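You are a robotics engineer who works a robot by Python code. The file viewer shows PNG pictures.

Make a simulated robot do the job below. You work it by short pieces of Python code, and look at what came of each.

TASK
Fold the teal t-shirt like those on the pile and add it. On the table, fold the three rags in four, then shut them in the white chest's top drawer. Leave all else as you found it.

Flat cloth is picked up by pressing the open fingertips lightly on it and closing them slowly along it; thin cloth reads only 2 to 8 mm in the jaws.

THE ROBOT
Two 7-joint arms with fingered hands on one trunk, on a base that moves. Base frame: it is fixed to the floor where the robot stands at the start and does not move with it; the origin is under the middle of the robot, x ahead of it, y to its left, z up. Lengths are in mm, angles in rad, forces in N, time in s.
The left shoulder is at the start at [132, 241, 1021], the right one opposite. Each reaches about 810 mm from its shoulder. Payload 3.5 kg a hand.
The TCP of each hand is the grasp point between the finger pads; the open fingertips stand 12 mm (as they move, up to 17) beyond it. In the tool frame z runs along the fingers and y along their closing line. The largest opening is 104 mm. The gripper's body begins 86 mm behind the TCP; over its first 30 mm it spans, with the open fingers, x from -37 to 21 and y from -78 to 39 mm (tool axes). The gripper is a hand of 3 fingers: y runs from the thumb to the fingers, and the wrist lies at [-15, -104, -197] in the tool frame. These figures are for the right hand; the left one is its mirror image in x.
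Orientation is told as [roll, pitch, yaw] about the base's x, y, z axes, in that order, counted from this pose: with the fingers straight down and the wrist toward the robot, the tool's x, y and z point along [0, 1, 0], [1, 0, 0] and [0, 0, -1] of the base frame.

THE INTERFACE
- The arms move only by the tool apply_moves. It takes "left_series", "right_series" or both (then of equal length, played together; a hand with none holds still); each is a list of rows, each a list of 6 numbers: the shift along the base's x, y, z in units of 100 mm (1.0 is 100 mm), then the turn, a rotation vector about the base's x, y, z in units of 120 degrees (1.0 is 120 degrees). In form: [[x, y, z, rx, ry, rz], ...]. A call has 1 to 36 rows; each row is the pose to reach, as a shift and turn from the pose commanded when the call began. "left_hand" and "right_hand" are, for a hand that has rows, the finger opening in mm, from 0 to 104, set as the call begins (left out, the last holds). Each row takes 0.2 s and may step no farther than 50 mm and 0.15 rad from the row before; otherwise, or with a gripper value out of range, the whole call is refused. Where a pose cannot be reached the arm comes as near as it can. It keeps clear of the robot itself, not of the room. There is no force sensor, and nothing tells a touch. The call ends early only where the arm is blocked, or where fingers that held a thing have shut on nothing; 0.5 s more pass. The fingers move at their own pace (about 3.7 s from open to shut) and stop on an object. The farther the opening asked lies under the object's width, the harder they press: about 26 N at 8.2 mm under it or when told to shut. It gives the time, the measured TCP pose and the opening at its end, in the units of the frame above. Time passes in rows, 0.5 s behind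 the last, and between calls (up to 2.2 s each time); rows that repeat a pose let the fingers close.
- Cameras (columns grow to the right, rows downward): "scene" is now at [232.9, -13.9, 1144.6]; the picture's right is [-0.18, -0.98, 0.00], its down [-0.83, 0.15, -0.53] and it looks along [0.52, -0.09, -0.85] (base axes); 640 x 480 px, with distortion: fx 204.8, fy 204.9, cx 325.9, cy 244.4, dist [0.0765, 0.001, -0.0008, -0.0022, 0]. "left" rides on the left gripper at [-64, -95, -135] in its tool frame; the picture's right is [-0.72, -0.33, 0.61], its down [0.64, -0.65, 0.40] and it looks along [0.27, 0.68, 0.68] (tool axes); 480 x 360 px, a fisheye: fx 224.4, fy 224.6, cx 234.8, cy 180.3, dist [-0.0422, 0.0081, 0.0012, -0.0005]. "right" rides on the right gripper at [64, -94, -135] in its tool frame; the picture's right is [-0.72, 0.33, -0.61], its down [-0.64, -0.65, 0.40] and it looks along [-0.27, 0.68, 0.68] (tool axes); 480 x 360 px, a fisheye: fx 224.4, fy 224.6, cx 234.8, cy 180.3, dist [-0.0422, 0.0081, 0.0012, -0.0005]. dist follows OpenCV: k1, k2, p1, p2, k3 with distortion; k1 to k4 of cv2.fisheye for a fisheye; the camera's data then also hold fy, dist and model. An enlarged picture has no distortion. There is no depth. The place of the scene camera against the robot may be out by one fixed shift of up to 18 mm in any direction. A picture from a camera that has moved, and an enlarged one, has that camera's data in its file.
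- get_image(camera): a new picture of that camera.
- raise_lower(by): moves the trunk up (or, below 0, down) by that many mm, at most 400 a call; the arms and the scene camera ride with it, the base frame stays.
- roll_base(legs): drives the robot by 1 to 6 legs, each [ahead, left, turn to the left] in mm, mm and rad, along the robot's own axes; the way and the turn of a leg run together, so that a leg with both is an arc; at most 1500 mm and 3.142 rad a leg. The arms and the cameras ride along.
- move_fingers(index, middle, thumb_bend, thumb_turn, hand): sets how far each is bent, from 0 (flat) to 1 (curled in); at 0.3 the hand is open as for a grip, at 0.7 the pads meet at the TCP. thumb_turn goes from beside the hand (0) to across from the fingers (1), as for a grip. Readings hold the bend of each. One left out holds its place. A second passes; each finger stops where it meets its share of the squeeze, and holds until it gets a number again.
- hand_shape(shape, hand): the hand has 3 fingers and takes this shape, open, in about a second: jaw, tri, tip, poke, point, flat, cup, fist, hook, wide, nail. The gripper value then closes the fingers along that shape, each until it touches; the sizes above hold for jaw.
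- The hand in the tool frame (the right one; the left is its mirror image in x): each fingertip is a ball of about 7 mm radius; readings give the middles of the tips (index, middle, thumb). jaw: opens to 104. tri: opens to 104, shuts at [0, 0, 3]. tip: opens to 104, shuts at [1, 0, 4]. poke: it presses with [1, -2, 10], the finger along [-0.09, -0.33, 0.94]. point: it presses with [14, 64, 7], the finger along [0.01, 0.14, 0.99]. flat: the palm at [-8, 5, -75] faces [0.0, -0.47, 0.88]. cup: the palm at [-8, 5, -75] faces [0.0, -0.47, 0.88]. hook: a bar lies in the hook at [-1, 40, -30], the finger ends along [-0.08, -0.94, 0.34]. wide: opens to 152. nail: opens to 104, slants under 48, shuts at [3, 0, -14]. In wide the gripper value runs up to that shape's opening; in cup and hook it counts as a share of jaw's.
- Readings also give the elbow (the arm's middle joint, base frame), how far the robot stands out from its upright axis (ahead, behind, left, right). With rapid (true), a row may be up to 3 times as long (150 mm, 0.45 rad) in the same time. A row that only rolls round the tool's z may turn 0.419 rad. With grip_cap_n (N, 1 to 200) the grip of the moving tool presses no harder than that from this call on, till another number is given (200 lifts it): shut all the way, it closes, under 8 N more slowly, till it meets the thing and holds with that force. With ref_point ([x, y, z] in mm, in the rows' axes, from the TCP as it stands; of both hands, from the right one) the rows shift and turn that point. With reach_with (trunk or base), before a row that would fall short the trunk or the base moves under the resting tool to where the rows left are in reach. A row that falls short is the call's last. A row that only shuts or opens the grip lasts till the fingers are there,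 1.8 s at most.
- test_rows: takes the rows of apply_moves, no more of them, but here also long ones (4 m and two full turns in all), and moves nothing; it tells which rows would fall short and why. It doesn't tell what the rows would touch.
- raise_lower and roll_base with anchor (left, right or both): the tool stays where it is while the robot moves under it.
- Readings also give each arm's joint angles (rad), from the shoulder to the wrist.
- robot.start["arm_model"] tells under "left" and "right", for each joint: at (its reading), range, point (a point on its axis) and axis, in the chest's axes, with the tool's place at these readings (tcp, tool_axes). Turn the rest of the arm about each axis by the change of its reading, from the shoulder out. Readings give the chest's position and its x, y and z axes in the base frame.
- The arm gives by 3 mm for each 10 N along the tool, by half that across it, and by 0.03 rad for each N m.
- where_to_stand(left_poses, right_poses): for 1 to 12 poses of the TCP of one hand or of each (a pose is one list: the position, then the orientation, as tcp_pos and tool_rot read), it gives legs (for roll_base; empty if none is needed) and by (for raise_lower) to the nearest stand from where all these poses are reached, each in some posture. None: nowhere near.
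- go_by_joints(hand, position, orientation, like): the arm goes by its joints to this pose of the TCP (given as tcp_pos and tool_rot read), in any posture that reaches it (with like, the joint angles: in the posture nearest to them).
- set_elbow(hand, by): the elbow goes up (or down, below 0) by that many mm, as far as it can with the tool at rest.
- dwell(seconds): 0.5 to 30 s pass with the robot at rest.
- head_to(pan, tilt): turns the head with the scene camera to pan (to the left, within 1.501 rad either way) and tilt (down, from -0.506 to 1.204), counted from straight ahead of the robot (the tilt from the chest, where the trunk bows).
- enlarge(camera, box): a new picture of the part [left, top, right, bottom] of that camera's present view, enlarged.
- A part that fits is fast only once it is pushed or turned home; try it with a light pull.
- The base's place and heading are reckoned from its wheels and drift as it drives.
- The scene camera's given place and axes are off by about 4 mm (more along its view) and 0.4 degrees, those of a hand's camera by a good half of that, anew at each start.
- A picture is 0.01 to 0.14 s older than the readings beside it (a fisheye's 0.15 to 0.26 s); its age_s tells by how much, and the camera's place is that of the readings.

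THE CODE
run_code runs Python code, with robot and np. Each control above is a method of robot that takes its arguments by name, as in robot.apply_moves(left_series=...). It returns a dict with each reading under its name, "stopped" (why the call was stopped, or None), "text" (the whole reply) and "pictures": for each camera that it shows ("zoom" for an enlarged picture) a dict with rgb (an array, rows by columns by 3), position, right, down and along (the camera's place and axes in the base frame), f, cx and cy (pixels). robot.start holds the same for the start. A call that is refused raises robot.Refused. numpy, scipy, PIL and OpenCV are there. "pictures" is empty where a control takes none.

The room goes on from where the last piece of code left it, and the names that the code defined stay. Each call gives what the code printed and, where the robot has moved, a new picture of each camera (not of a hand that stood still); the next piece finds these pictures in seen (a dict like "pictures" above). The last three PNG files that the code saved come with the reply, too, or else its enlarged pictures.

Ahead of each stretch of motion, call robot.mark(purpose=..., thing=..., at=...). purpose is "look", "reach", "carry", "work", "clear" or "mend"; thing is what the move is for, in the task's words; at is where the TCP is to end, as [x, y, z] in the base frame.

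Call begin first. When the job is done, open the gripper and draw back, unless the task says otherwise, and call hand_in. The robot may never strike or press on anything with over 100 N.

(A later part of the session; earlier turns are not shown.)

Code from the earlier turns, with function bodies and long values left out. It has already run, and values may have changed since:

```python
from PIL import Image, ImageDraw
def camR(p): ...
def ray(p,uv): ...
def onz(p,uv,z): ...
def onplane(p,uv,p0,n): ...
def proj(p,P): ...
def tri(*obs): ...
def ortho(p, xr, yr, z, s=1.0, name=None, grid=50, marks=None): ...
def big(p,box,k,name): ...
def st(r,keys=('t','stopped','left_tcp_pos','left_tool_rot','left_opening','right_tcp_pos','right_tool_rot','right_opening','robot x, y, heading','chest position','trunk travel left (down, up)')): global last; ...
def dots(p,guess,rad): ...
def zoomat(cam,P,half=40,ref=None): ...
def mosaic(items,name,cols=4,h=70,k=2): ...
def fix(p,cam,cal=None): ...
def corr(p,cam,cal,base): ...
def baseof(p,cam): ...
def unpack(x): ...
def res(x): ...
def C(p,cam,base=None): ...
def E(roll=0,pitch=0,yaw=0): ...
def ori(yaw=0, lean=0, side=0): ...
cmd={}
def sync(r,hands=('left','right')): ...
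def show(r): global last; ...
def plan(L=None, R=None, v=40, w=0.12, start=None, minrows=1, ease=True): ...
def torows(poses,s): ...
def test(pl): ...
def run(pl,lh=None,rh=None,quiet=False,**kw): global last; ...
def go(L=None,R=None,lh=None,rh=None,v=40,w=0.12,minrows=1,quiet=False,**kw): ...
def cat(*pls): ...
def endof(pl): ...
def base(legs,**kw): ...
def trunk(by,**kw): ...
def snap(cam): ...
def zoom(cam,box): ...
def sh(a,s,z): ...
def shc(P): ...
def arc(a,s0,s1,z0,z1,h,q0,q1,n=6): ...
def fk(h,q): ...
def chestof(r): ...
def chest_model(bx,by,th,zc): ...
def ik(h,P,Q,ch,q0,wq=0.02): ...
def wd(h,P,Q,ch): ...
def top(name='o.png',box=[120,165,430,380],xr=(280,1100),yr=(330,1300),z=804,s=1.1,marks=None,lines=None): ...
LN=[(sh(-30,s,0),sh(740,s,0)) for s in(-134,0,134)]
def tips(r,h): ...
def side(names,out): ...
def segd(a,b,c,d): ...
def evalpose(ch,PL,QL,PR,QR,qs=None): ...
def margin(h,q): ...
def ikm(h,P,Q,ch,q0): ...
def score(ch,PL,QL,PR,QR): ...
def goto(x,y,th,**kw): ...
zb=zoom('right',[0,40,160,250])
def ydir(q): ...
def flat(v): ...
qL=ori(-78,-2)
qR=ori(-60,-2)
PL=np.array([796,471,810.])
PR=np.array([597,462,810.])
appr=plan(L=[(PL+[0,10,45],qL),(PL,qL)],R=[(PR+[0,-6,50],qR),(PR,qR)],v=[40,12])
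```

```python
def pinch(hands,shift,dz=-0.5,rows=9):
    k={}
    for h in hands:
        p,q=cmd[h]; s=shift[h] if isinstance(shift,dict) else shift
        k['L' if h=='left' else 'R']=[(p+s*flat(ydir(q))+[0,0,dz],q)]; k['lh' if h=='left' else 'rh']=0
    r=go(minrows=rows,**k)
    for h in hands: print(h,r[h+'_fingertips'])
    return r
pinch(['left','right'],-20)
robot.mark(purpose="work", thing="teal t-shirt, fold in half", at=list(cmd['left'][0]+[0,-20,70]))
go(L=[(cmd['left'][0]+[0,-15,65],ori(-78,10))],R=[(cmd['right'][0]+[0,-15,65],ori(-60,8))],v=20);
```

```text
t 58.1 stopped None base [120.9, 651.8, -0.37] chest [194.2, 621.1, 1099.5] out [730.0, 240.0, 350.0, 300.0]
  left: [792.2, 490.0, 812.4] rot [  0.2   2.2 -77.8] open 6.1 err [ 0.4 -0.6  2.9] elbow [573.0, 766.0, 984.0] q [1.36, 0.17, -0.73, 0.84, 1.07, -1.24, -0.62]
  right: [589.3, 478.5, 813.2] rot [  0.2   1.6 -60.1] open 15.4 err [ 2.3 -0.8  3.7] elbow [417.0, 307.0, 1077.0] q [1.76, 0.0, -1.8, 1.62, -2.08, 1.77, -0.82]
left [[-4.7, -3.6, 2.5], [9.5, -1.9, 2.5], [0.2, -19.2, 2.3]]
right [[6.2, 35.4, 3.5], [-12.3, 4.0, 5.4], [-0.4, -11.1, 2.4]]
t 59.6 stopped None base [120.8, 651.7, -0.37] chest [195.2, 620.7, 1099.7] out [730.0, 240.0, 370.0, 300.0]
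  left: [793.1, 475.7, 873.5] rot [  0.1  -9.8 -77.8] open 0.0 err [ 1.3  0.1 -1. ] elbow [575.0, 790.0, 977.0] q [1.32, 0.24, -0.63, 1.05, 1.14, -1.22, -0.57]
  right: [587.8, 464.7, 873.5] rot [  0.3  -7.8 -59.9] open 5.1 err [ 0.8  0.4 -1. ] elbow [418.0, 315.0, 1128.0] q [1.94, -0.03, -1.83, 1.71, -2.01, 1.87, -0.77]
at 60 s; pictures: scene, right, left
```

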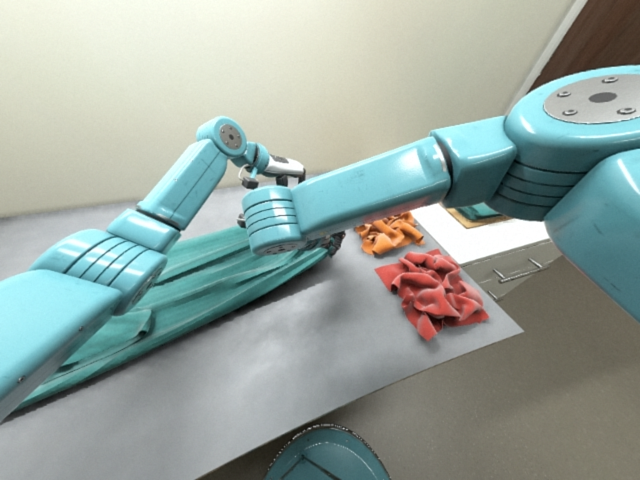

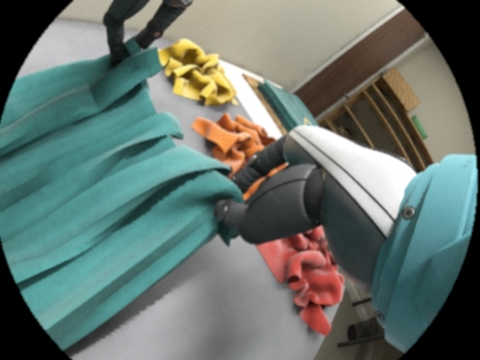

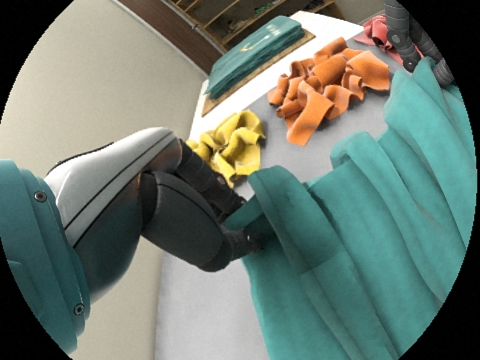

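```python
pl=plan(L=[([797,400,975],ori(-76,25)),([803,270,1030],ori(-72,40))],R=[([590,389,975],ori(-58,18)),([596,259,1030],ori(-55,28))],v=24)
ch=chestof(last); print([round(wd('left',p,q,ch)) for p,q in pl['left']]); test(pl)
```

```text
[529, 529, 530, 532, 534, 538, 542, 548, 555, 563, 572, 583]
12 rows: every row is in reach
left fingertips at the last pose, as now bent (base frame): [[798.0, 268.0, 1025.0], [813.0, 273.0, 1025.0], [799.0, 281.0, 1016.0]]
right fingertips at the last pose, as now bent (base frame): [[613.0, 246.0, 1036.0], [588.0, 253.0, 1025.0], [604.0, 259.0, 1033.0]]
at 60 s; pictures: scene
```

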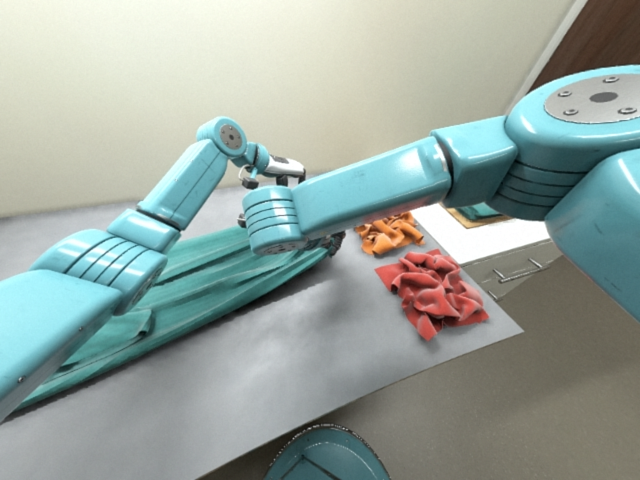

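```python
pl=plan(L=[([797,400,980],ori(-76,25)),([800,280,1040],ori(-72,40))],R=[([590,389,980],ori(-58,18)),([593,269,1040],ori(-55,28))],v=24)
robot.mark(purpose="work", thing="teal t-shirt, fold in half", at=[800,280,1040])
run(pl)
top(box=[40,170,420,400],xr=(450,900),yr=(250,1050),z=806,s=1.4,lines=LN);
```

```text
t 63.0 stopped None base [120.9, 651.6, -0.37] chest [195.4, 620.8, 1099.9] out [800.0, 240.0, 300.0, 410.0]
  left: [801.3, 279.2, 1038.4] rot [ -0.2 -39.9 -71.7] open 0.0 err [ 1.3 -0.8 -1.6] elbow [552.0, 671.0, 1073.0] q [1.65, -0.16, -0.65, 0.5, 1.38, -0.65, -0.73]
  right: [593.7, 269.2, 1038.7] rot [ -0.3 -27.7 -55. ] open 4.8 err [ 0.7  0.2 -1.3] elbow [305.0, 215.0, 1267.0] q [2.49, 0.41, -2.11, 2.02, -2.08, 1.67, -1.04]
at 63 s; pictures: scene, right, left, o.png
```

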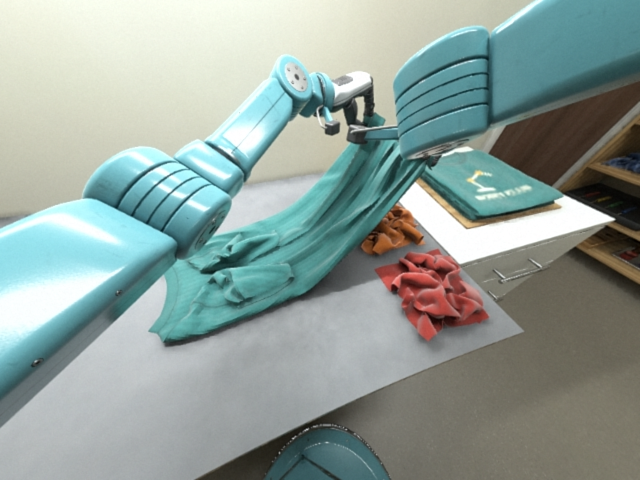

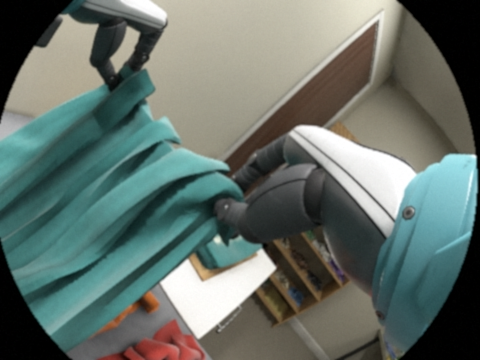

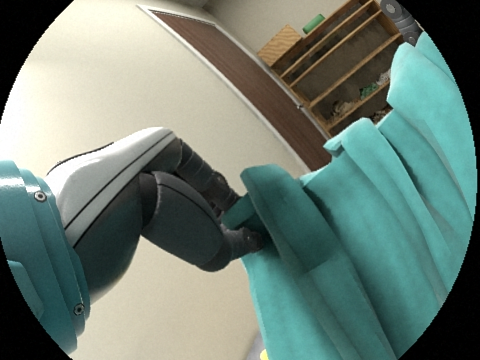

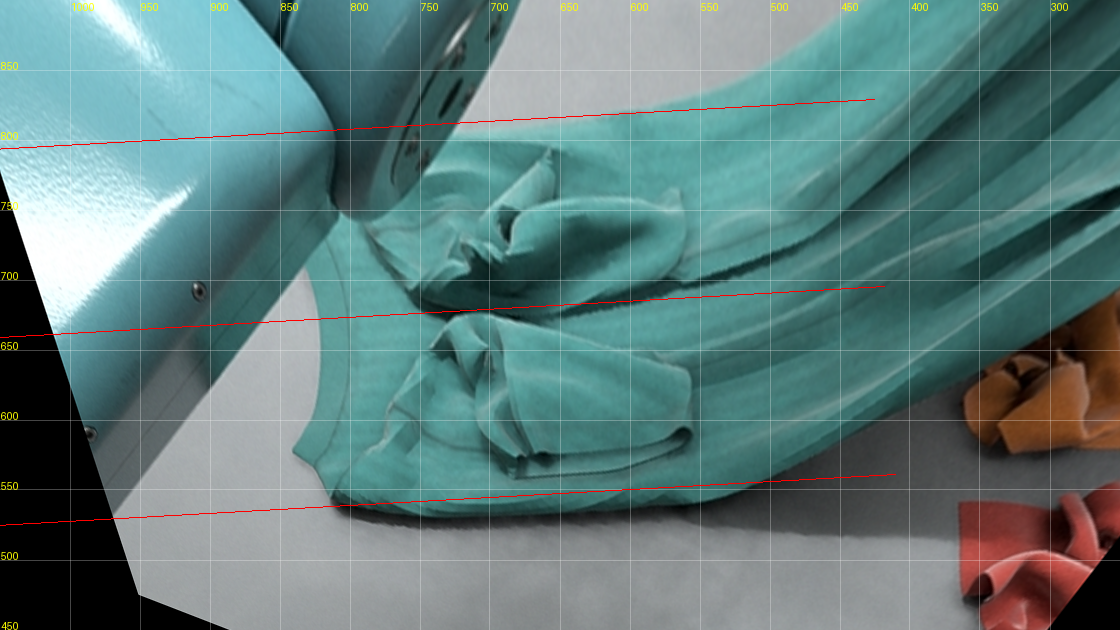

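```python
robot.mark(purpose="work", thing="teal t-shirt, fold in half", at=[780,755,845])
goto(112,890,-0.37)
pl=plan(L=[([788,630,1005],ori(-80,35)),([783,712,925],ori(-84,28)),([780,752,848],ori(-86,22))],R=[([581,619,1005],ori(-58,22)),([576,701,925],ori(-60,16)),([573,741,848],ori(-60,12))],v=[28,24,18])
ch=chestof(last); print([round(wd('left',p,q,ch)) for p,q in pl['left']]); test(pl)
```

```text
t 65.3 stopped None base [112.1, 883.8, -0.366] chest [184.3, 857.5, 1100.0] out [800.0, 240.0, 300.0, 410.0]
  left: [791.4, 518.3, 1038.8] rot [ -0.2 -40.  -71.5] open 0.0 err [0. 0. 0.] elbow [541.0, 909.0, 1073.0] q [1.65, -0.16, -0.64, 0.51, 1.37, -0.65, -0.73]
  right: [584.2, 507.6, 1038.8] rot [ -0.2 -27.8 -54.8] open 5.1 err [0. 0. 0.] elbow [296.0, 452.0, 1267.0] q [2.49, 0.41, -2.11, 2.02, -2.08, 1.67, -1.04]
[564, 554, 546, 541, 535, 530, 526, 524, 523, 523, 523, 523, 525, 528]
14 rows: every row is in reach
left fingertips at the last pose, as now bent (base frame): [[774.0, 752.0, 844.0], [790.0, 753.0, 844.0], [779.0, 767.0, 840.0]]
right fingertips at the last pose, as now bent (base frame): [[589.0, 725.0, 849.0], [563.0, 736.0, 845.0], [581.0, 738.0, 851.0]]
at 65 s; pictures: scene, right, left
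```

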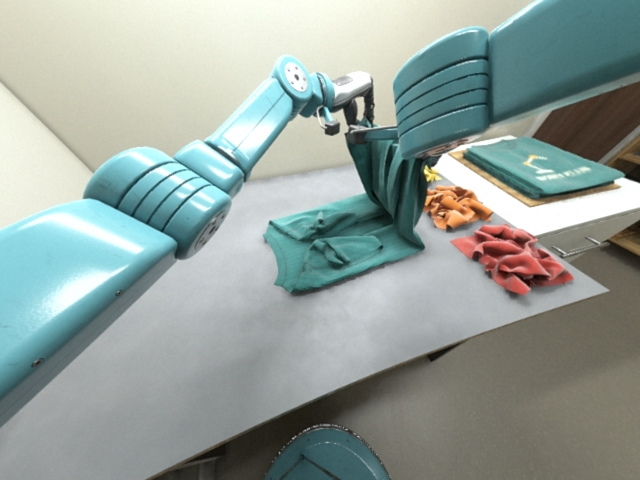

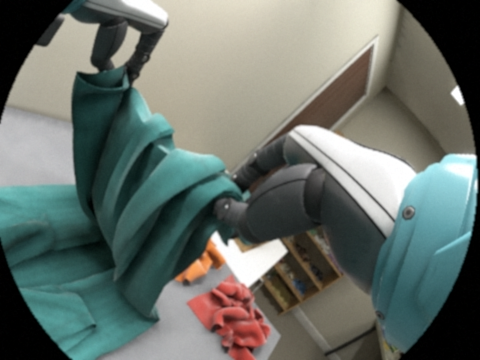

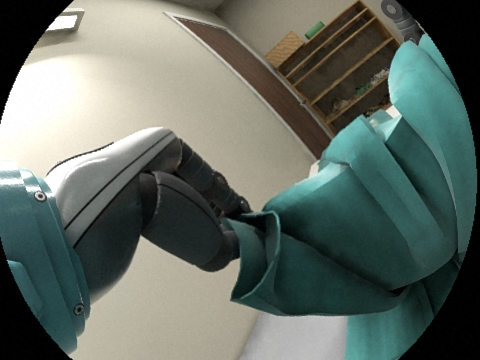

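```python
za=zoom('scene',[250,90,450,300])
top(box=[240,170,450,320],xr=(450,900),yr=(380,900),z=806,s=1.8,lines=LN);
Image.fromarray(za['rgb']).save('za.png')
Lc=C(snap('left'),'left');Rc=C(snap('right'),'right')
print('flap tip',tri((Lc,(232,299)),(Rc,(76,72))),'other',tri((Lc,(276,211)),(Rc,(128,72))))
```

```text
flap tip (array([ 770.6,  592.3, 1030.3]), array([0.5, 0.5])) other (array([ 738.4,  556.2, 1054.5]), array([7., 7.]))
at 66 s; pictures: o.png, za.png
```

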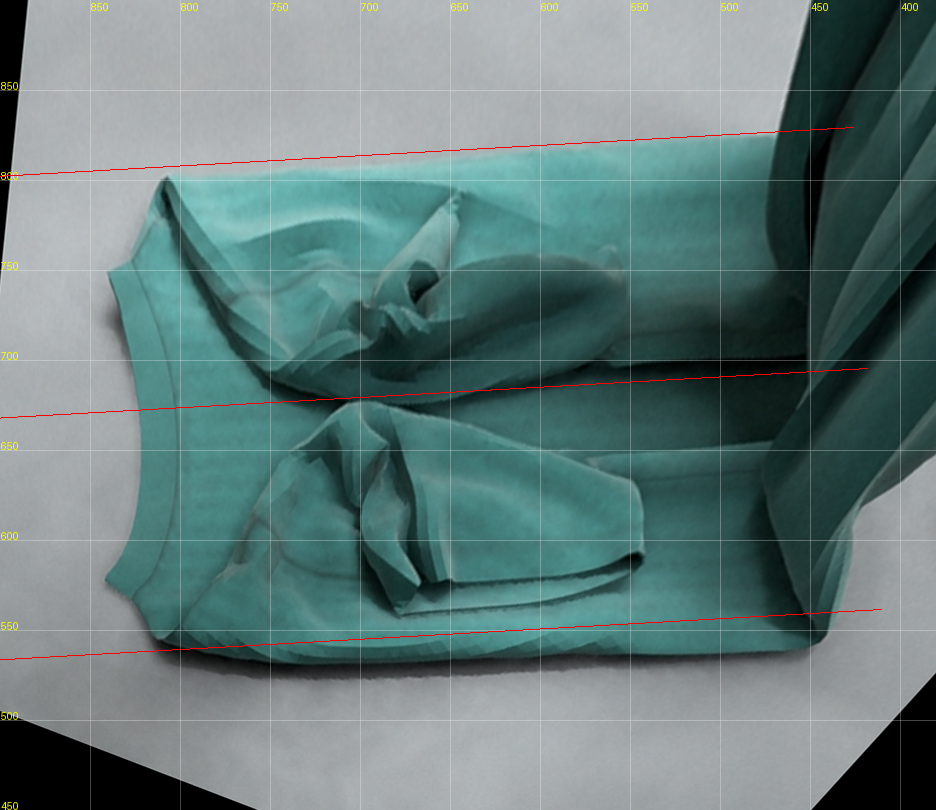

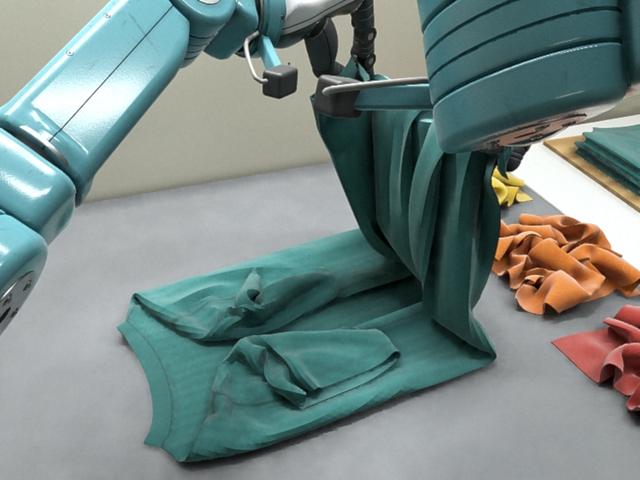

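```python
pl=plan(L=[([772,630,1005],ori(-66,35)),([764,715,915],ori(-66,28)),([783,752,845],ori(-72,22))],R=[([574,625,1005],ori(-58,22)),([568,712,915],ori(-60,16)),([567,750,845],ori(-60,12))],v=[28,24,16])
test(pl)
run(pl)
top(box=[240,170,450,320],xr=(450,900),yr=(380,900),z=815,s=1.8,lines=LN);
```

```text
15 rows: every row is in reach
left fingertips at the last pose, as now bent (base frame): [[777.0, 751.0, 841.0], [792.0, 756.0, 841.0], [778.0, 766.0, 837.0]]
right fingertips at the last pose, as now bent (base frame): [[583.0, 734.0, 846.0], [557.0, 745.0, 842.0], [575.0, 747.0, 848.0]]
t 69.8 stopped None base [112.0, 884.3, -0.366] chest [184.5, 857.6, 1099.2] out [710.0, 240.0, 450.0, 300.0]
  left: [783.0, 752.5, 845.4] rot [  0.  -22.1 -72.1] open 0.0 err [0.  0.5 0.4] elbow [553.0, 1120.0, 952.0] q [1.18, 0.54, -0.83, 1.32, 1.4, -0.81, -0.51]
  right: [567.3, 750.1, 844.9] rot [  0.1 -12.3 -60.2] open 5.1 err [ 0.3  0.1 -0.1] elbow [419.0, 604.0, 1086.0] q [1.8, -0.2, -1.83, 1.6, -2.11, 2.0, -0.7]
at 70 s; pictures: scene, right, left, o.png
```

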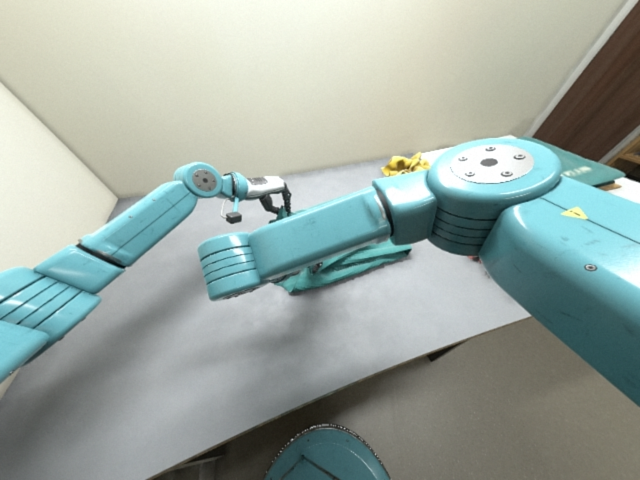

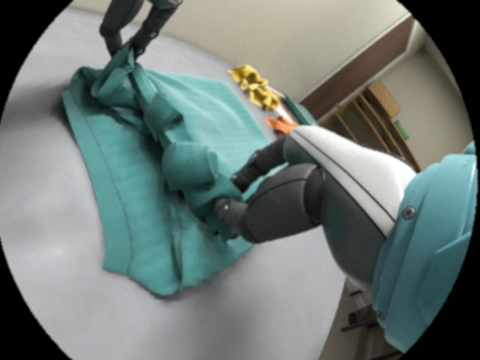

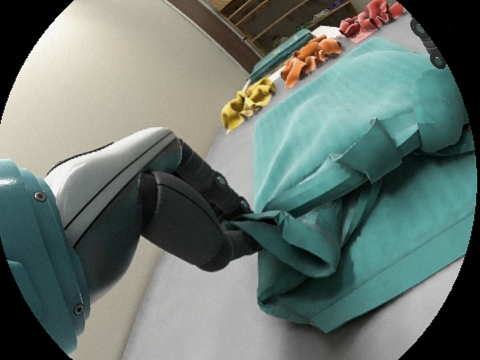

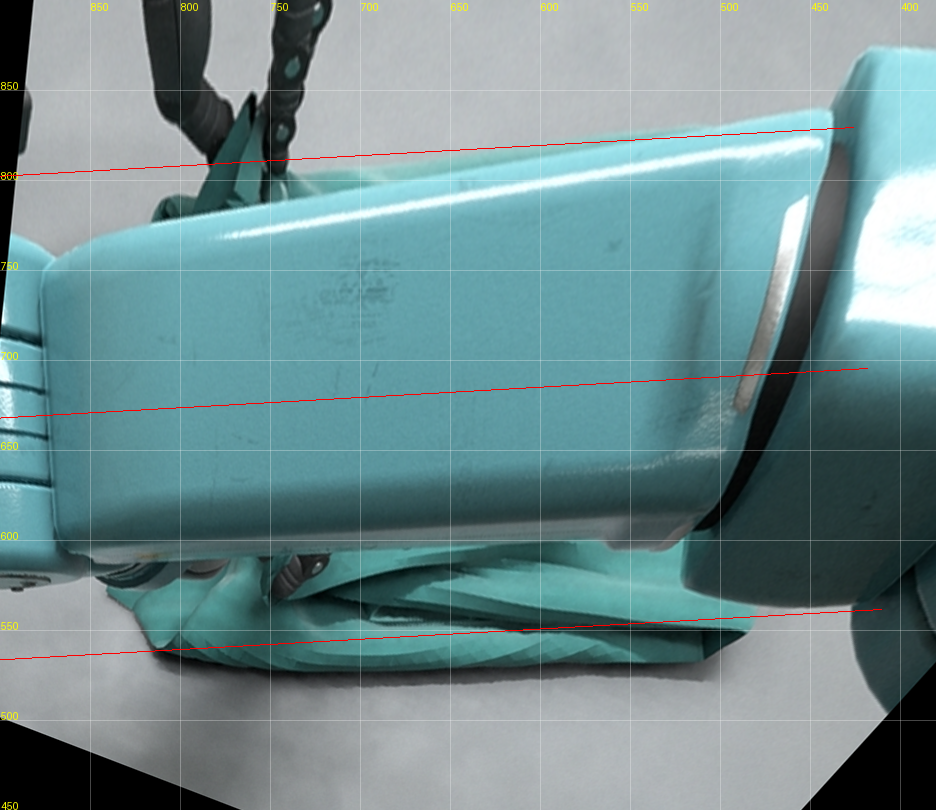

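```python
pl=plan(L=[([785,771,836],ori(-76,25))],R=[([563,769,832],ori(-60,12))],v=10); test(pl); run(pl)
robot.mark(purpose="clear", thing="teal t-shirt, hem", at=[785,785,885])
go(L=[([785,773,838],None)],R=[([563,770,834],None)],lh=40,rh=40,minrows=6)
pl=plan(L=[([785,782,890],ori(-90,0))],R=[([563,780,888],ori(-52,0))],v=15); test(pl); run(pl,lh=62,rh=62)
```

```text
3 rows: every row is in reach
left fingertips at the last pose, as now bent (base frame): [[779.0, 770.0, 832.0], [795.0, 774.0, 832.0], [781.0, 785.0, 827.0]]
right fingertips at the last pose, as now bent (base frame): [[579.0, 754.0, 834.0], [552.0, 765.0, 828.0], [571.0, 766.0, 835.0]]
t 71.6 stopped None base [112.0, 884.3, -0.366] chest [183.8, 857.8, 1100.9] out [700.0, 240.0, 460.0, 300.0]
  left: [784.4, 770.8, 836.8] rot [ -0.1 -25.  -75.9] open 0.0 err [-0.6 -0.2  0.8] elbow [545.1, 1129.0, 944.0] q [1.12, 0.56, -0.76, 1.27, 1.56, -0.83, -0.75]
  right: [563.0, 768.7, 832.3] rot [  0.1 -12.3 -60.2] open 5.1 err [ 0.  -0.3  0.3] elbow [418.0, 622.0, 1074.0] q [1.74, -0.26, -1.84, 1.55, -2.14, 2.01, -0.69]
t 74.0 stopped None base [112.0, 884.3, -0.366] chest [184.0, 857.8, 1100.8] out [720.0, 240.0, 460.0, 300.0]
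  left: [784.8, 773.5, 838.1] rot [  0.  -24.9 -75.9] open 41.0 err [-0.2  0.5  0.1] elbow [545.0, 1131.0, 945.0] q [1.12, 0.56, -0.76, 1.28, 1.56, -0.83, -0.75]
  right: [563.3, 769.7, 834.2] rot [  0.1 -12.3 -60.2] open 40.0 err [ 0.3 -0.3  0.2] elbow [418.0, 623.0, 1075.0] q [1.75, -0.26, -1.83, 1.55, -2.14, 2.01, -0.69]
5 rows: every row is in reach
left fingertips at the last pose, as now bent (base frame): [[779.0, 755.0, 886.0], [796.0, 754.0, 886.0], [785.0, 810.0, 887.0]]
right fingertips at the last pose, as now bent (base frame): [[584.0, 762.0, 884.0], [571.0, 752.0, 884.0], [546.0, 802.0, 885.0]]
t 75.7 stopped None base [112.0, 884.3, -0.366] chest [184.1, 857.8, 1100.8] out [710.0, 240.0, 410.0, 300.0]
  left: [784.9, 782.4, 889.4] rot [  0.1  -0.2 -90.1] open 59.8 err [-0.1  0.4 -0.6] elbow [585.0, 1059.0, 1035.0] q [1.53, 0.38, -0.94, 0.92, 1.51, -1.35, -0.81]
  right: [563.2, 780.6, 888.2] rot [  0.1  -0.1 -51.9] open 60.8 err [0.2 0.6 0.2] elbow [416.0, 583.0, 1103.0] q [1.83, -0.13, -1.63, 1.66, -2.04, 1.94, -0.89]
at 76 s; pictures: scene, right, left
```

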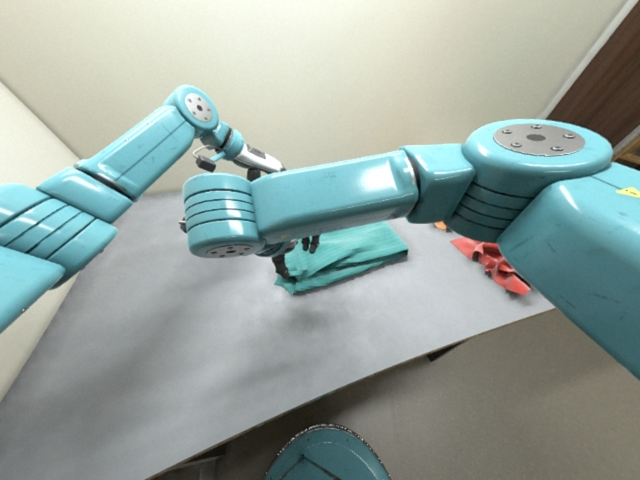

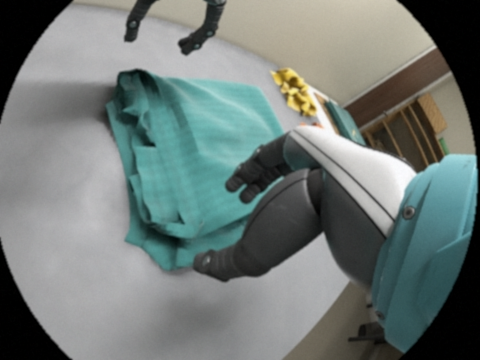

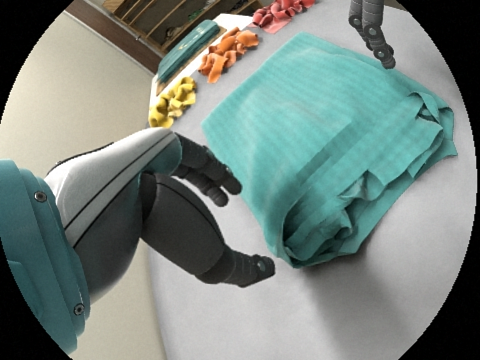

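```python
za=zoom('left',[250,80,470,290]); zb=zoom('right',[80,60,290,290])
Image.fromarray(za['rgb']).resize((720,720),Image.BICUBIC).save('a.png');Image.fromarray(zb['rgb']).resize((720,720),Image.BICUBIC).save('b.png');side(['a.png','b.png'],'ab.png')
Lc=C(snap('left'),'left');Rc=C(snap('right'),'right')
ortho(Lc,(500,850),(450,880),815,1.7,'a.png');ortho(Rc,(500,850),(450,880),815,1.7,'b.png');side(['a.png','b.png'],'o.png')
```

```text
at 76 s; pictures: ab.png, o.png
```

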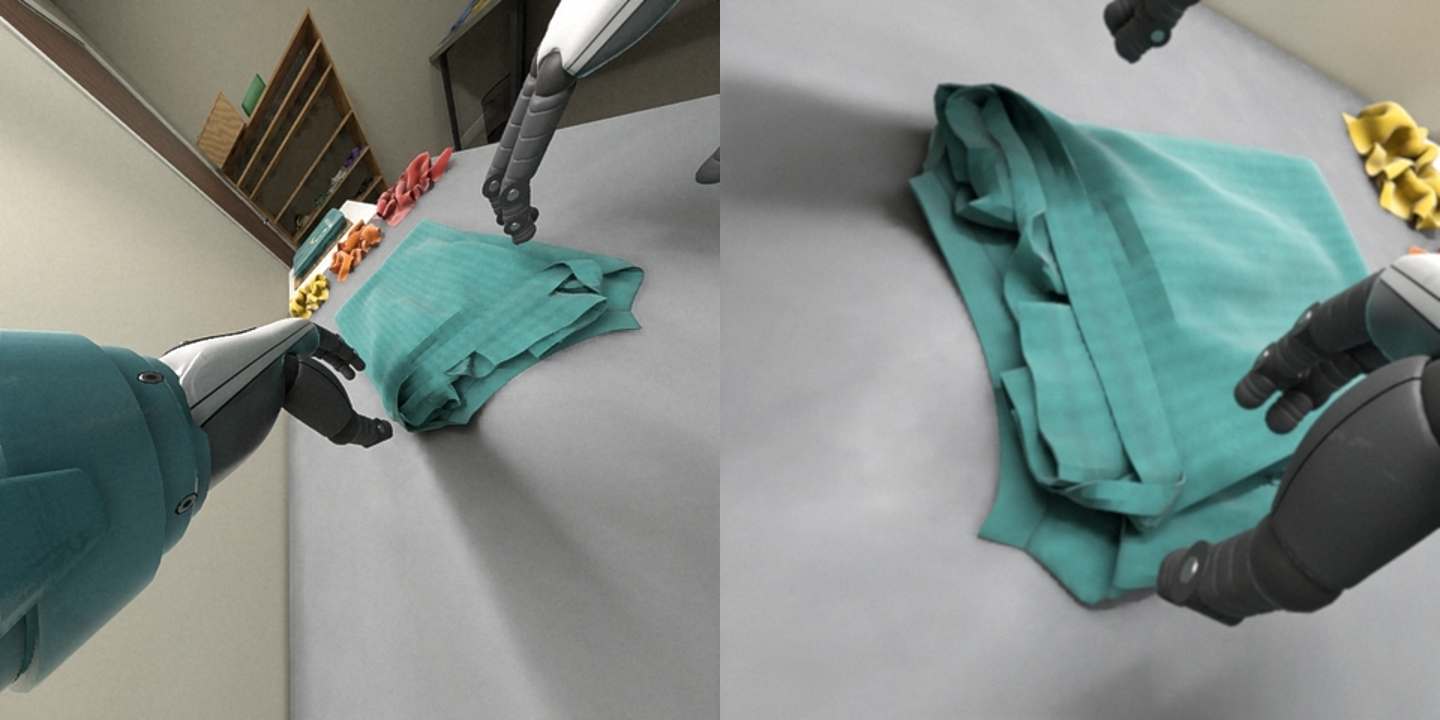

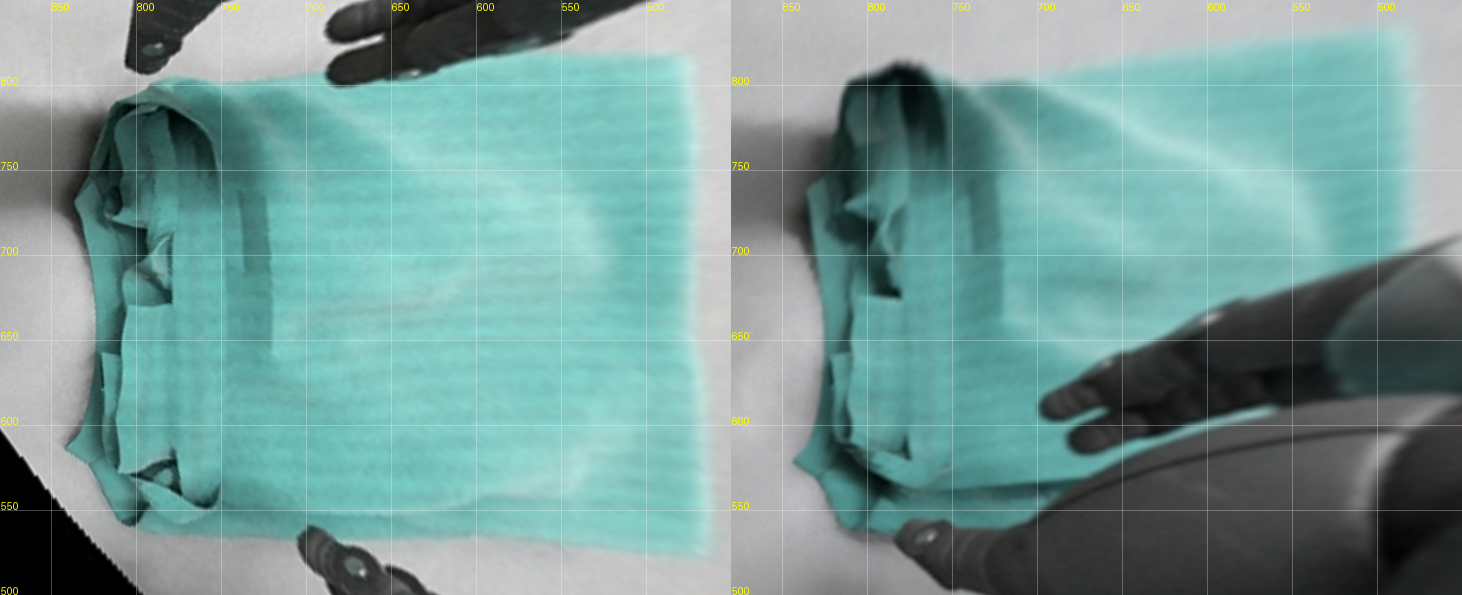

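```python
qL=ori(-96,2); qR=ori(-63,2)
PL=np.array([768.5,784,810.]); PR=np.array([571,777,810.])
appr=plan(L=[(PL+[0,2,45],qL),(PL,qL)],R=[(PR+[-1,1,45],qR),(PR,qR)],v=[20,12])
test(appr)
robot.mark(purpose="reach", thing="teal t-shirt, shoulders and hem together", at=list(PL))
r=run(appr,lh=55,rh=55); print(tips(r,'left'),tips(r,'right'))
za=zoom('left',[190,150,340,300]); zb=zoom('right',[140,150,290,300])
Image.fromarray(za['rgb']).save('a.png');Image.fromarray(zb['rgb']).save('b.png');side(['a.png','b.png'],'ab.png')
```

```text
6 rows: every row is in reach
left fingertips at the last pose, as now bent (base frame): [[759.0, 746.0, 807.0], [775.0, 745.0, 807.0], [773.0, 822.0, 806.0]]
right fingertips at the last pose, as now bent (base frame): [[594.0, 746.0, 807.0], [579.0, 738.0, 807.0], [553.0, 811.0, 806.0]]
t 77.4 stopped None base [112.0, 884.3, -0.366] chest [182.4, 858.4, 1100.8] out [690.0, 240.0, 410.0, 300.0]
  left: [768.1, 783.8, 816.3] rot [  0.2  -2.8 -96.1] open 54.4 err [-0.4 -0.2  6.3] elbow [573.0, 1064.0, 993.0] q [1.37, 0.38, -0.92, 0.92, 1.53, -1.28, -1.0]
  right: [571.2, 777.5, 816.2] rot [  0.3  -2.8 -63. ] open 54.7 err [0.2 0.5 6.2] elbow [416.0, 610.0, 1053.0] q [1.66, -0.22, -1.74, 1.47, -2.15, 1.94, -0.76]
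[[759.1 750.8 814.6]
 [775.5 748.3 814. ]
 [771.9 818.2 811.6]] [[591.9 750.  814.1]
 [576.7 742.1 814.8]
 [555.5 808.6 810.6]]
at 77 s; pictures: scene, right, left, ab.png
```

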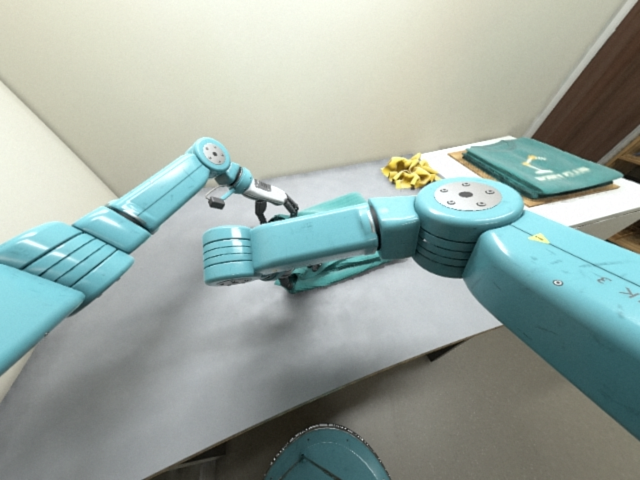

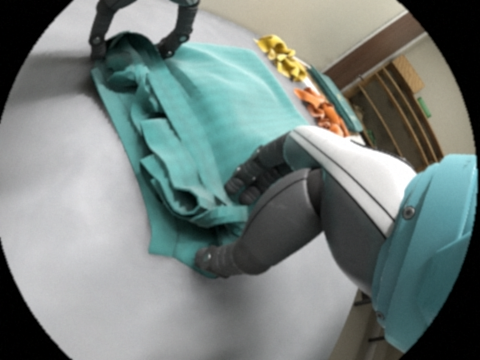

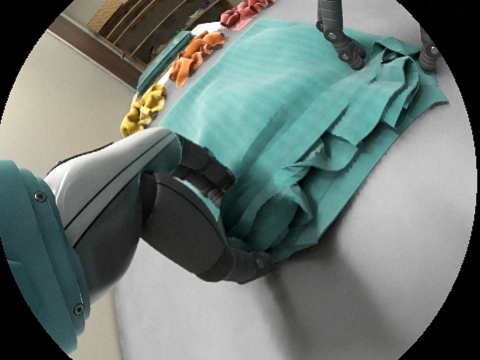

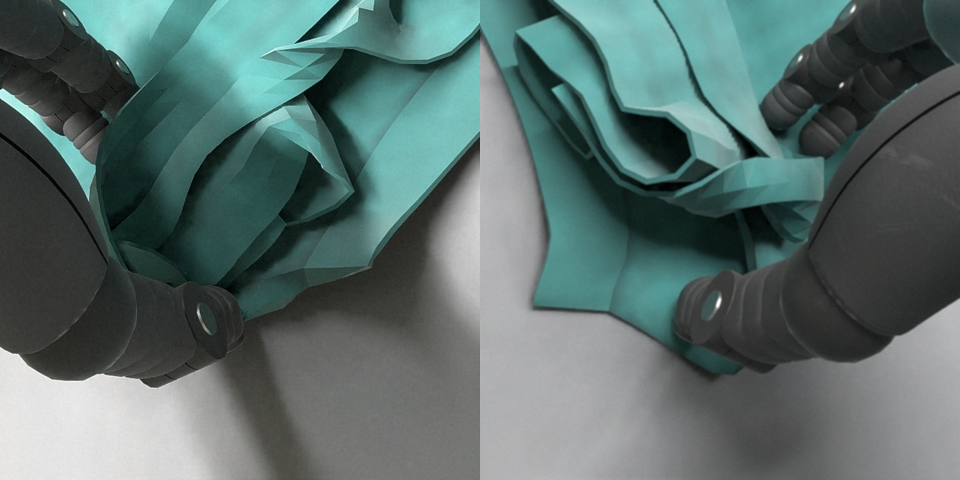

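```python
pinch(['left','right'],16,dz=0.5,rows=11)
robot.mark(purpose="carry", thing="teal t-shirt", at=list(cmd['left'][0]+[0,-10,60]))
go(L=[(cmd['left'][0]+[4,-8,65],None)],R=[(cmd['right'][0]+[-6,-4,65],ori(-58,0))],v=14);
za=zoom('left',[170,130,370,330]); zb=zoom('right',[110,130,310,330])
Image.fromarray(za['rgb']).save('a.png');Image.fromarray(zb['rgb']).save('b.png');side(['a.png','b.png'],'ab.png')
```

```text
t 80.1 stopped None base [106.8, 888.7, -0.369] chest [182.3, 858.7, 1100.4] out [700.0, 240.0, 390.0, 300.0]
  left: [766.6, 767.9, 817.3] rot [  0.3  -2.5 -96.1] open 9.6 err [-0.2 -0.2  6.8] elbow [573.0, 1049.0, 996.0] q [1.39, 0.34, -0.92, 0.87, 1.52, -1.27, -0.99]
  right: [577.5, 764.9, 816.8] rot [  0.4  -2.7 -63. ] open 7.4 err [-0.8  2.2  6.3] elbow [415.0, 600.0, 1055.0] q [1.68, -0.18, -1.74, 1.48, -2.15, 1.92, -0.78]
left [[-6.4, 18.7, 3.8], [10.2, 16.1, 3.5], [-0.9, -8.4, 3.7]]
right [[6.5, 22.0, 3.7], [-11.6, 19.2, 2.8], [0.9, -5.0, 3.6]]
t 82.2 stopped None base [106.8, 888.6, -0.369] chest [184.3, 857.7, 1100.1] out [710.0, 240.0, 390.0, 300.0]
  left: [770.6, 759.8, 875.4] rot [  0.   -1.9 -96.2] open 8.6 err [-0.2 -0.3 -0.1] elbow [582.0, 1043.0, 1029.0] q [1.51, 0.33, -0.95, 0.87, 1.55, -1.34, -0.92]
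  right: [572.2, 758.8, 875.6] rot [ -0.1  -0.2 -58.3] open 8.0 err [-0.1  0.1  0.1] elbow [415.0, 576.0, 1094.0] q [1.8, -0.11, -1.65, 1.61, -2.04, 1.95, -0.85]
at 82 s; pictures: scene, right, left, ab.png
```

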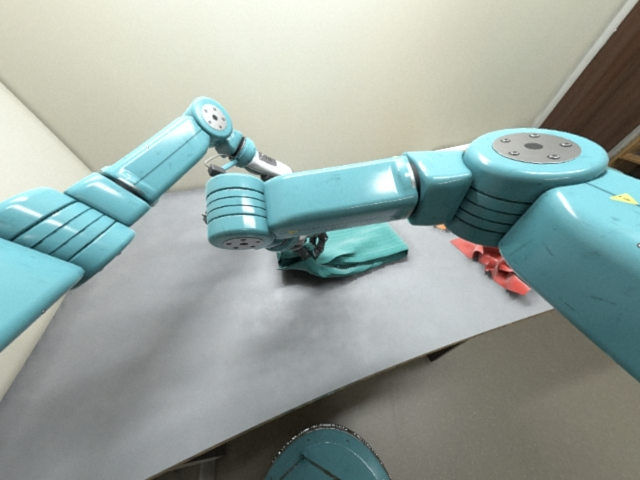

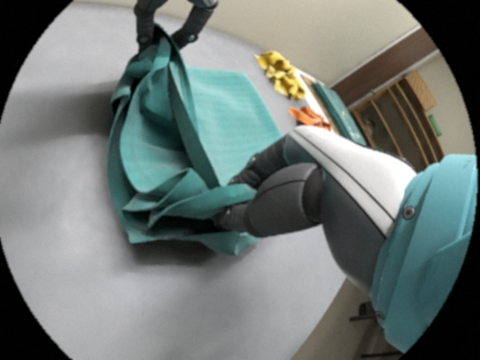

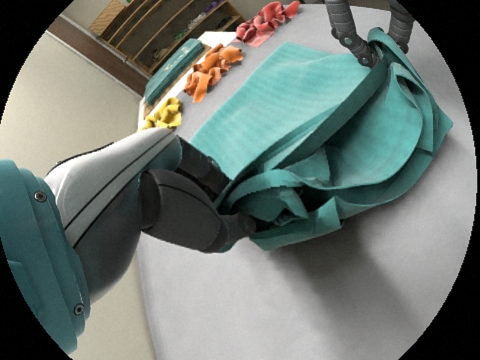

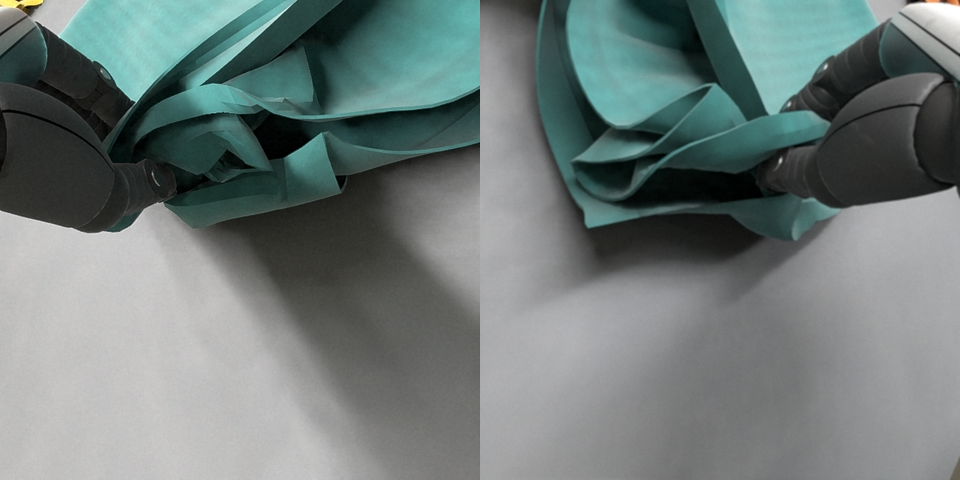

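```python
pl=plan(L=[([772,720,945],ori(-94,10)),([765,680,990],ori(-90,22))],R=[([563,719,945],ori(-58,8)),([555,679,990],ori(-56,14))],v=20)
ch=chestof(last); print([round(wd('left',p,q,ch)) for p,q in pl['left']]); test(pl)
ch2=chest_model(110,886,-0.37,1270); print(score(ch2,[765,680,1160],ori(-90,22),[555,679,1160],ori(-56,14)), wd('left',[765,680,1160],ori(-90,22),ch2))
```

```text
[550, 551, 552, 553, 553, 550, 546, 542]
8 rows: every row is in reach
left fingertips at the last pose, as now bent (base frame): [[760.0, 664.0, 993.0], [776.0, 667.0, 992.0], [764.0, 681.0, 987.0]]
right fingertips at the last pose, as now bent (base frame): [[569.0, 666.0, 991.0], [556.0, 658.0, 991.0], [556.0, 677.0, 988.0]]
(np.float64(-0.08), np.float64(0.37), 187) 594.703831524404
at 82 s; pictures: scene
```

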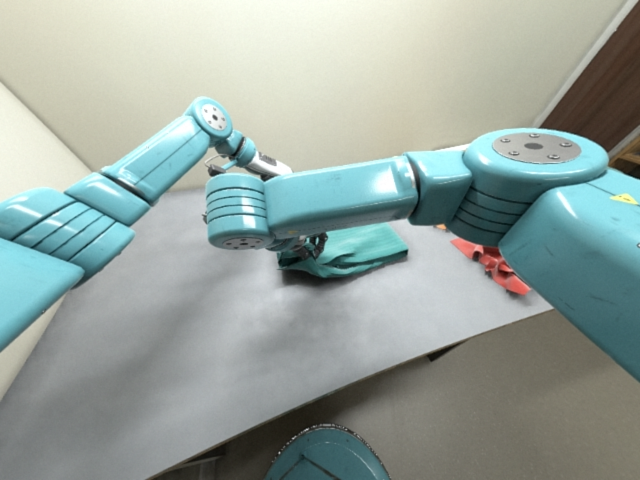

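```python
def pair(c,ang,half=105):
    d=np.array([np.cos(np.radians(ang)),np.sin(np.radians(ang)),0]); c=np.array(c,float); return c+half*d,c-half*d
a1,b1=pair([660,715,950],5); a2,b2=pair([630,680,1020],28)
pl=plan(L=[(a1,ori(-90,10)),(a2,ori(-66,18))],R=[(b1,ori(-54,8)),(b2,ori(-32,14))],v=20)
ch=chestof(last); print([round(wd('left',p,q,ch)) for p,q in pl['left']]); test(pl)
print(score(ch2,a2+[0,0,170],ori(-66,18),b2+[0,0,170],ori(-32,14)), wd('left',a2+[0,0,170],ori(-66,18),ch2))
robot.mark(purpose="carry", thing="teal t-shirt, to the pile", at=list(a2+[0,0,170]))
r=run(pl)
if not r['stopped']: trunk(170)
```

```text
[549, 547, 545, 541, 532, 516, 498, 478, 458, 436]
10 rows: every row is in reach
left fingertips at the last pose, as now bent (base frame): [[725.0, 712.0, 1022.0], [738.0, 721.0, 1021.0], [721.0, 730.0, 1017.0]]
right fingertips at the last pose, as now bent (base frame): [[555.0, 625.0, 1021.0], [546.0, 612.0, 1021.0], [539.0, 629.0, 1018.0]]
(np.float64(0.73), np.float64(0.45), 210) 488.1990788742008
t 84.8 stopped None base [106.8, 888.6, -0.369] chest [184.3, 857.8, 1100.6] out [680.0, 240.0, 460.0, 410.0]
  left: [722.4, 728.5, 1019.3] rot [  0.  -18.2 -65.8] open 8.0 err [-0.3 -0.8 -0.7] elbow [584.0, 1111.0, 1039.0] q [1.52, 0.55, -0.9, 1.65, 1.19, -1.15, 0.17]
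  right: [537.2, 630.8, 1019.9] rot [ -0.1 -13.9 -31.9] open 8.0 err [-0.1  0.1 -0.1] elbow [303.0, 443.0, 1248.0] q [2.39, 0.44, -1.79, 2.22, -1.96, 1.61, -1.19]
t 87.4 stopped None base [106.9, 888.6, -0.369] chest [136.0, 876.3, 1269.8] out [680.0, 240.0, 400.0, 410.0]
  left: [723.6, 728.7, 1187.7] rot [  0.  -18.  -66.2] open 8.0 err [0. 0. 0.] elbow [534.0, 1075.0, 1196.0] q [1.32, 0.36, -0.7, 1.36, 1.11, -1.23, -0.09]
  right: [538.7, 630.8, 1188.6] rot [ -0.2 -13.6 -32. ] open 8.0 err [0. 0. 0.] elbow [274.0, 450.0, 1375.0] q [2.05, 0.46, -1.69, 2.04, -2.09, 1.64, -1.39]
at 87 s; pictures: scene, right, left
```

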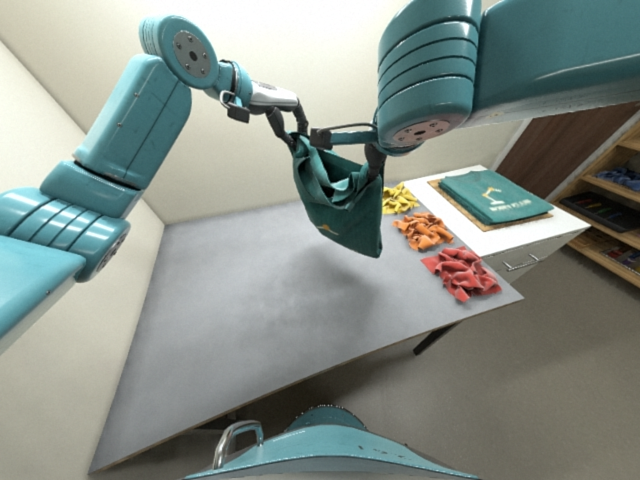

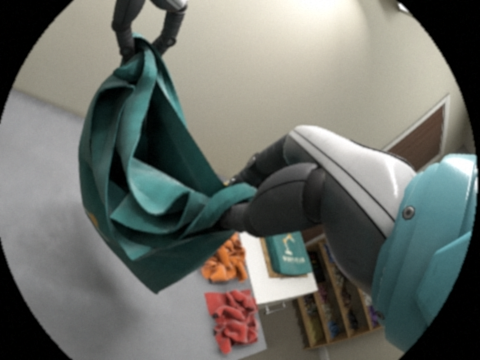

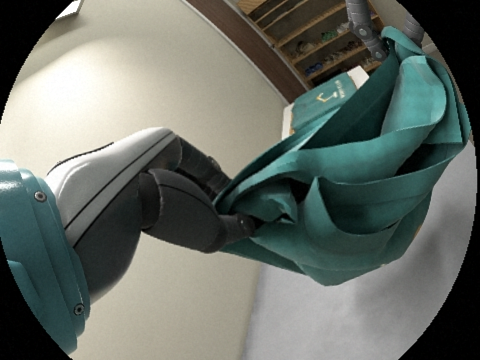

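```python
Sc=C(snap('scene'),'scene');Rc=C(snap('right'),'right')
print(tri((Sc,(377,258)),(Rc,(157,293))))
bx,by,bt=last['robot x, y, heading']
cen=np.array([bx+455*np.cos(bt),by+455*np.sin(bt),1195]); ang=90+np.degrees(bt)
a1,b1=pair((cen+[630,680,1190])/2,(28+ang)/2,106); a2,b2=pair(cen,ang,107)
pl=plan(L=[(a1,ori((28+ang)/2-95,16)),(a2,ori(ang-96,14))],R=[(b1,ori((28+ang)/2-62,14)),(b2,ori(ang-64,14))],v=22,w=0.09)
ch=chestof(last); print([round(wd('left',p,q,ch)) for p,q in pl['left']],[round(wd('right',p,q,ch)) for p,q in pl['right']]); test(pl)
```

```text
(array([527.3, 571.5, 928.8]), array([2.4, 2.4]))
[461, 436, 411, 388, 366, 345, 326, 308, 293] [340, 328, 318, 310, 305, 300, 297, 296, 296]
9 rows: every row is in reach
left fingertips at the last pose, as now bent (base frame): [[581.0, 813.0, 1198.0], [587.0, 828.0, 1198.0], [568.0, 825.0, 1195.0]]
right fingertips at the last pose, as now bent (base frame): [[509.0, 631.0, 1198.0], [509.0, 615.0, 1198.0], [494.0, 625.0, 1195.0]]
at 90 s; pictures: scene
```

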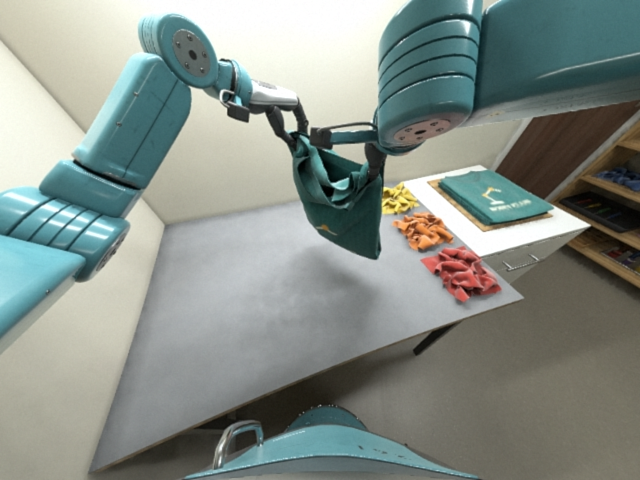

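```python
def legto(p0,p1):
    d=np.array(p1[:2])-np.array(p0[:2]); bt=p0[2]; dt=p1[2]-bt; c,s=np.cos(bt),np.sin(bt); loc=np.array([c*d[0]+s*d[1],-s*d[0]+c*d[1]])
    if abs(dt)>1e-3:
        M=np.array([[np.sin(dt),-(1-np.cos(dt))],[1-np.cos(dt),np.sin(dt)]])/dt; loc=np.linalg.solve(M,loc)
    return [float(loc[0]),float(loc[1]),float(dt)]
def drive(*ps,**kw):
    ps=[last['robot x, y, heading']]+list(ps)
    return base([legto(ps[i],ps[i+1]) for i in range(len(ps)-1)],**kw)
robot.mark(purpose="carry", thing="teal t-shirt, to the pile", at=[600,-10,1190])
drive((75,130,-0.07),(150,-85,-0.07))
bx,by,bt=last['robot x, y, heading']
c0=(cmd['left'][0]+cmd['right'][0])/2; d=cmd['left'][0]-cmd['right'][0]; ang0=np.degrees(np.arctan2(d[1],d[0])); print(c0,ang0)
```

```text
t 95.7 stopped None base [164.6, -87.8, -0.055] chest [191.7, -90.8, 1269.9] out [680.0, 240.0, 400.0, 410.0]
  left: [796.3, -55.1, 1189.1] rot [  0.1 -18.1 -48.7] open 8.0 err [0. 0. 0.] elbow [512.0, 219.0, 1196.0] q [1.33, 0.36, -0.7, 1.36, 1.11, -1.23, -0.09]
  right: [649.2, -203.8, 1189.6] rot [ -0.1 -13.7 -14.6] open 8.0 err [0. 0. 0.] elbow [452.0, -455.0, 1375.0] q [2.05, 0.46, -1.69, 2.05, -2.09, 1.64, -1.38]
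[ 722.8 -129.5 1189.3] 45.309913296754864
at 96 s; pictures: scene, right, left
```

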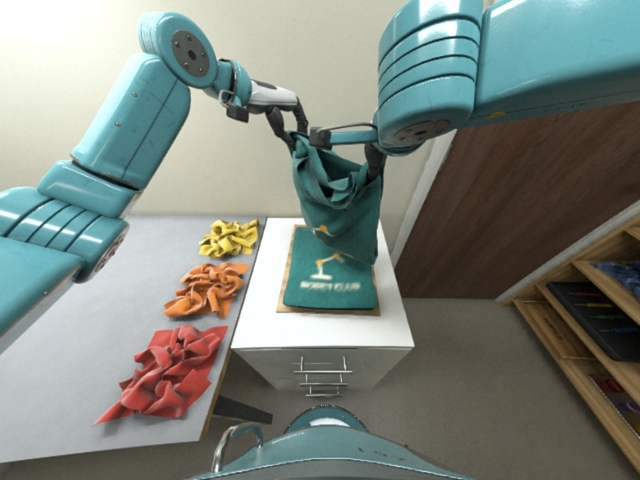

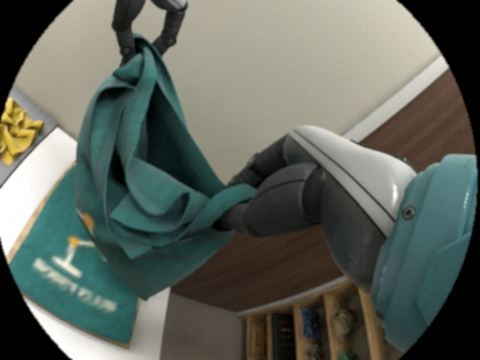

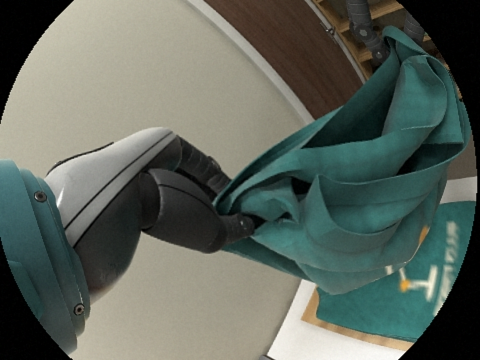

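```python
zt=top(box=[230,190,430,360],xr=(430,980),yr=(-380,200),z=842,s=1.6);
print(onz(zt,dots(zt,[proj(zt,[721,-82,842])[0]],25)[0],842))
```

```text
[716.5 -96.  842. ]
at 97 s; pictures: o.png
```

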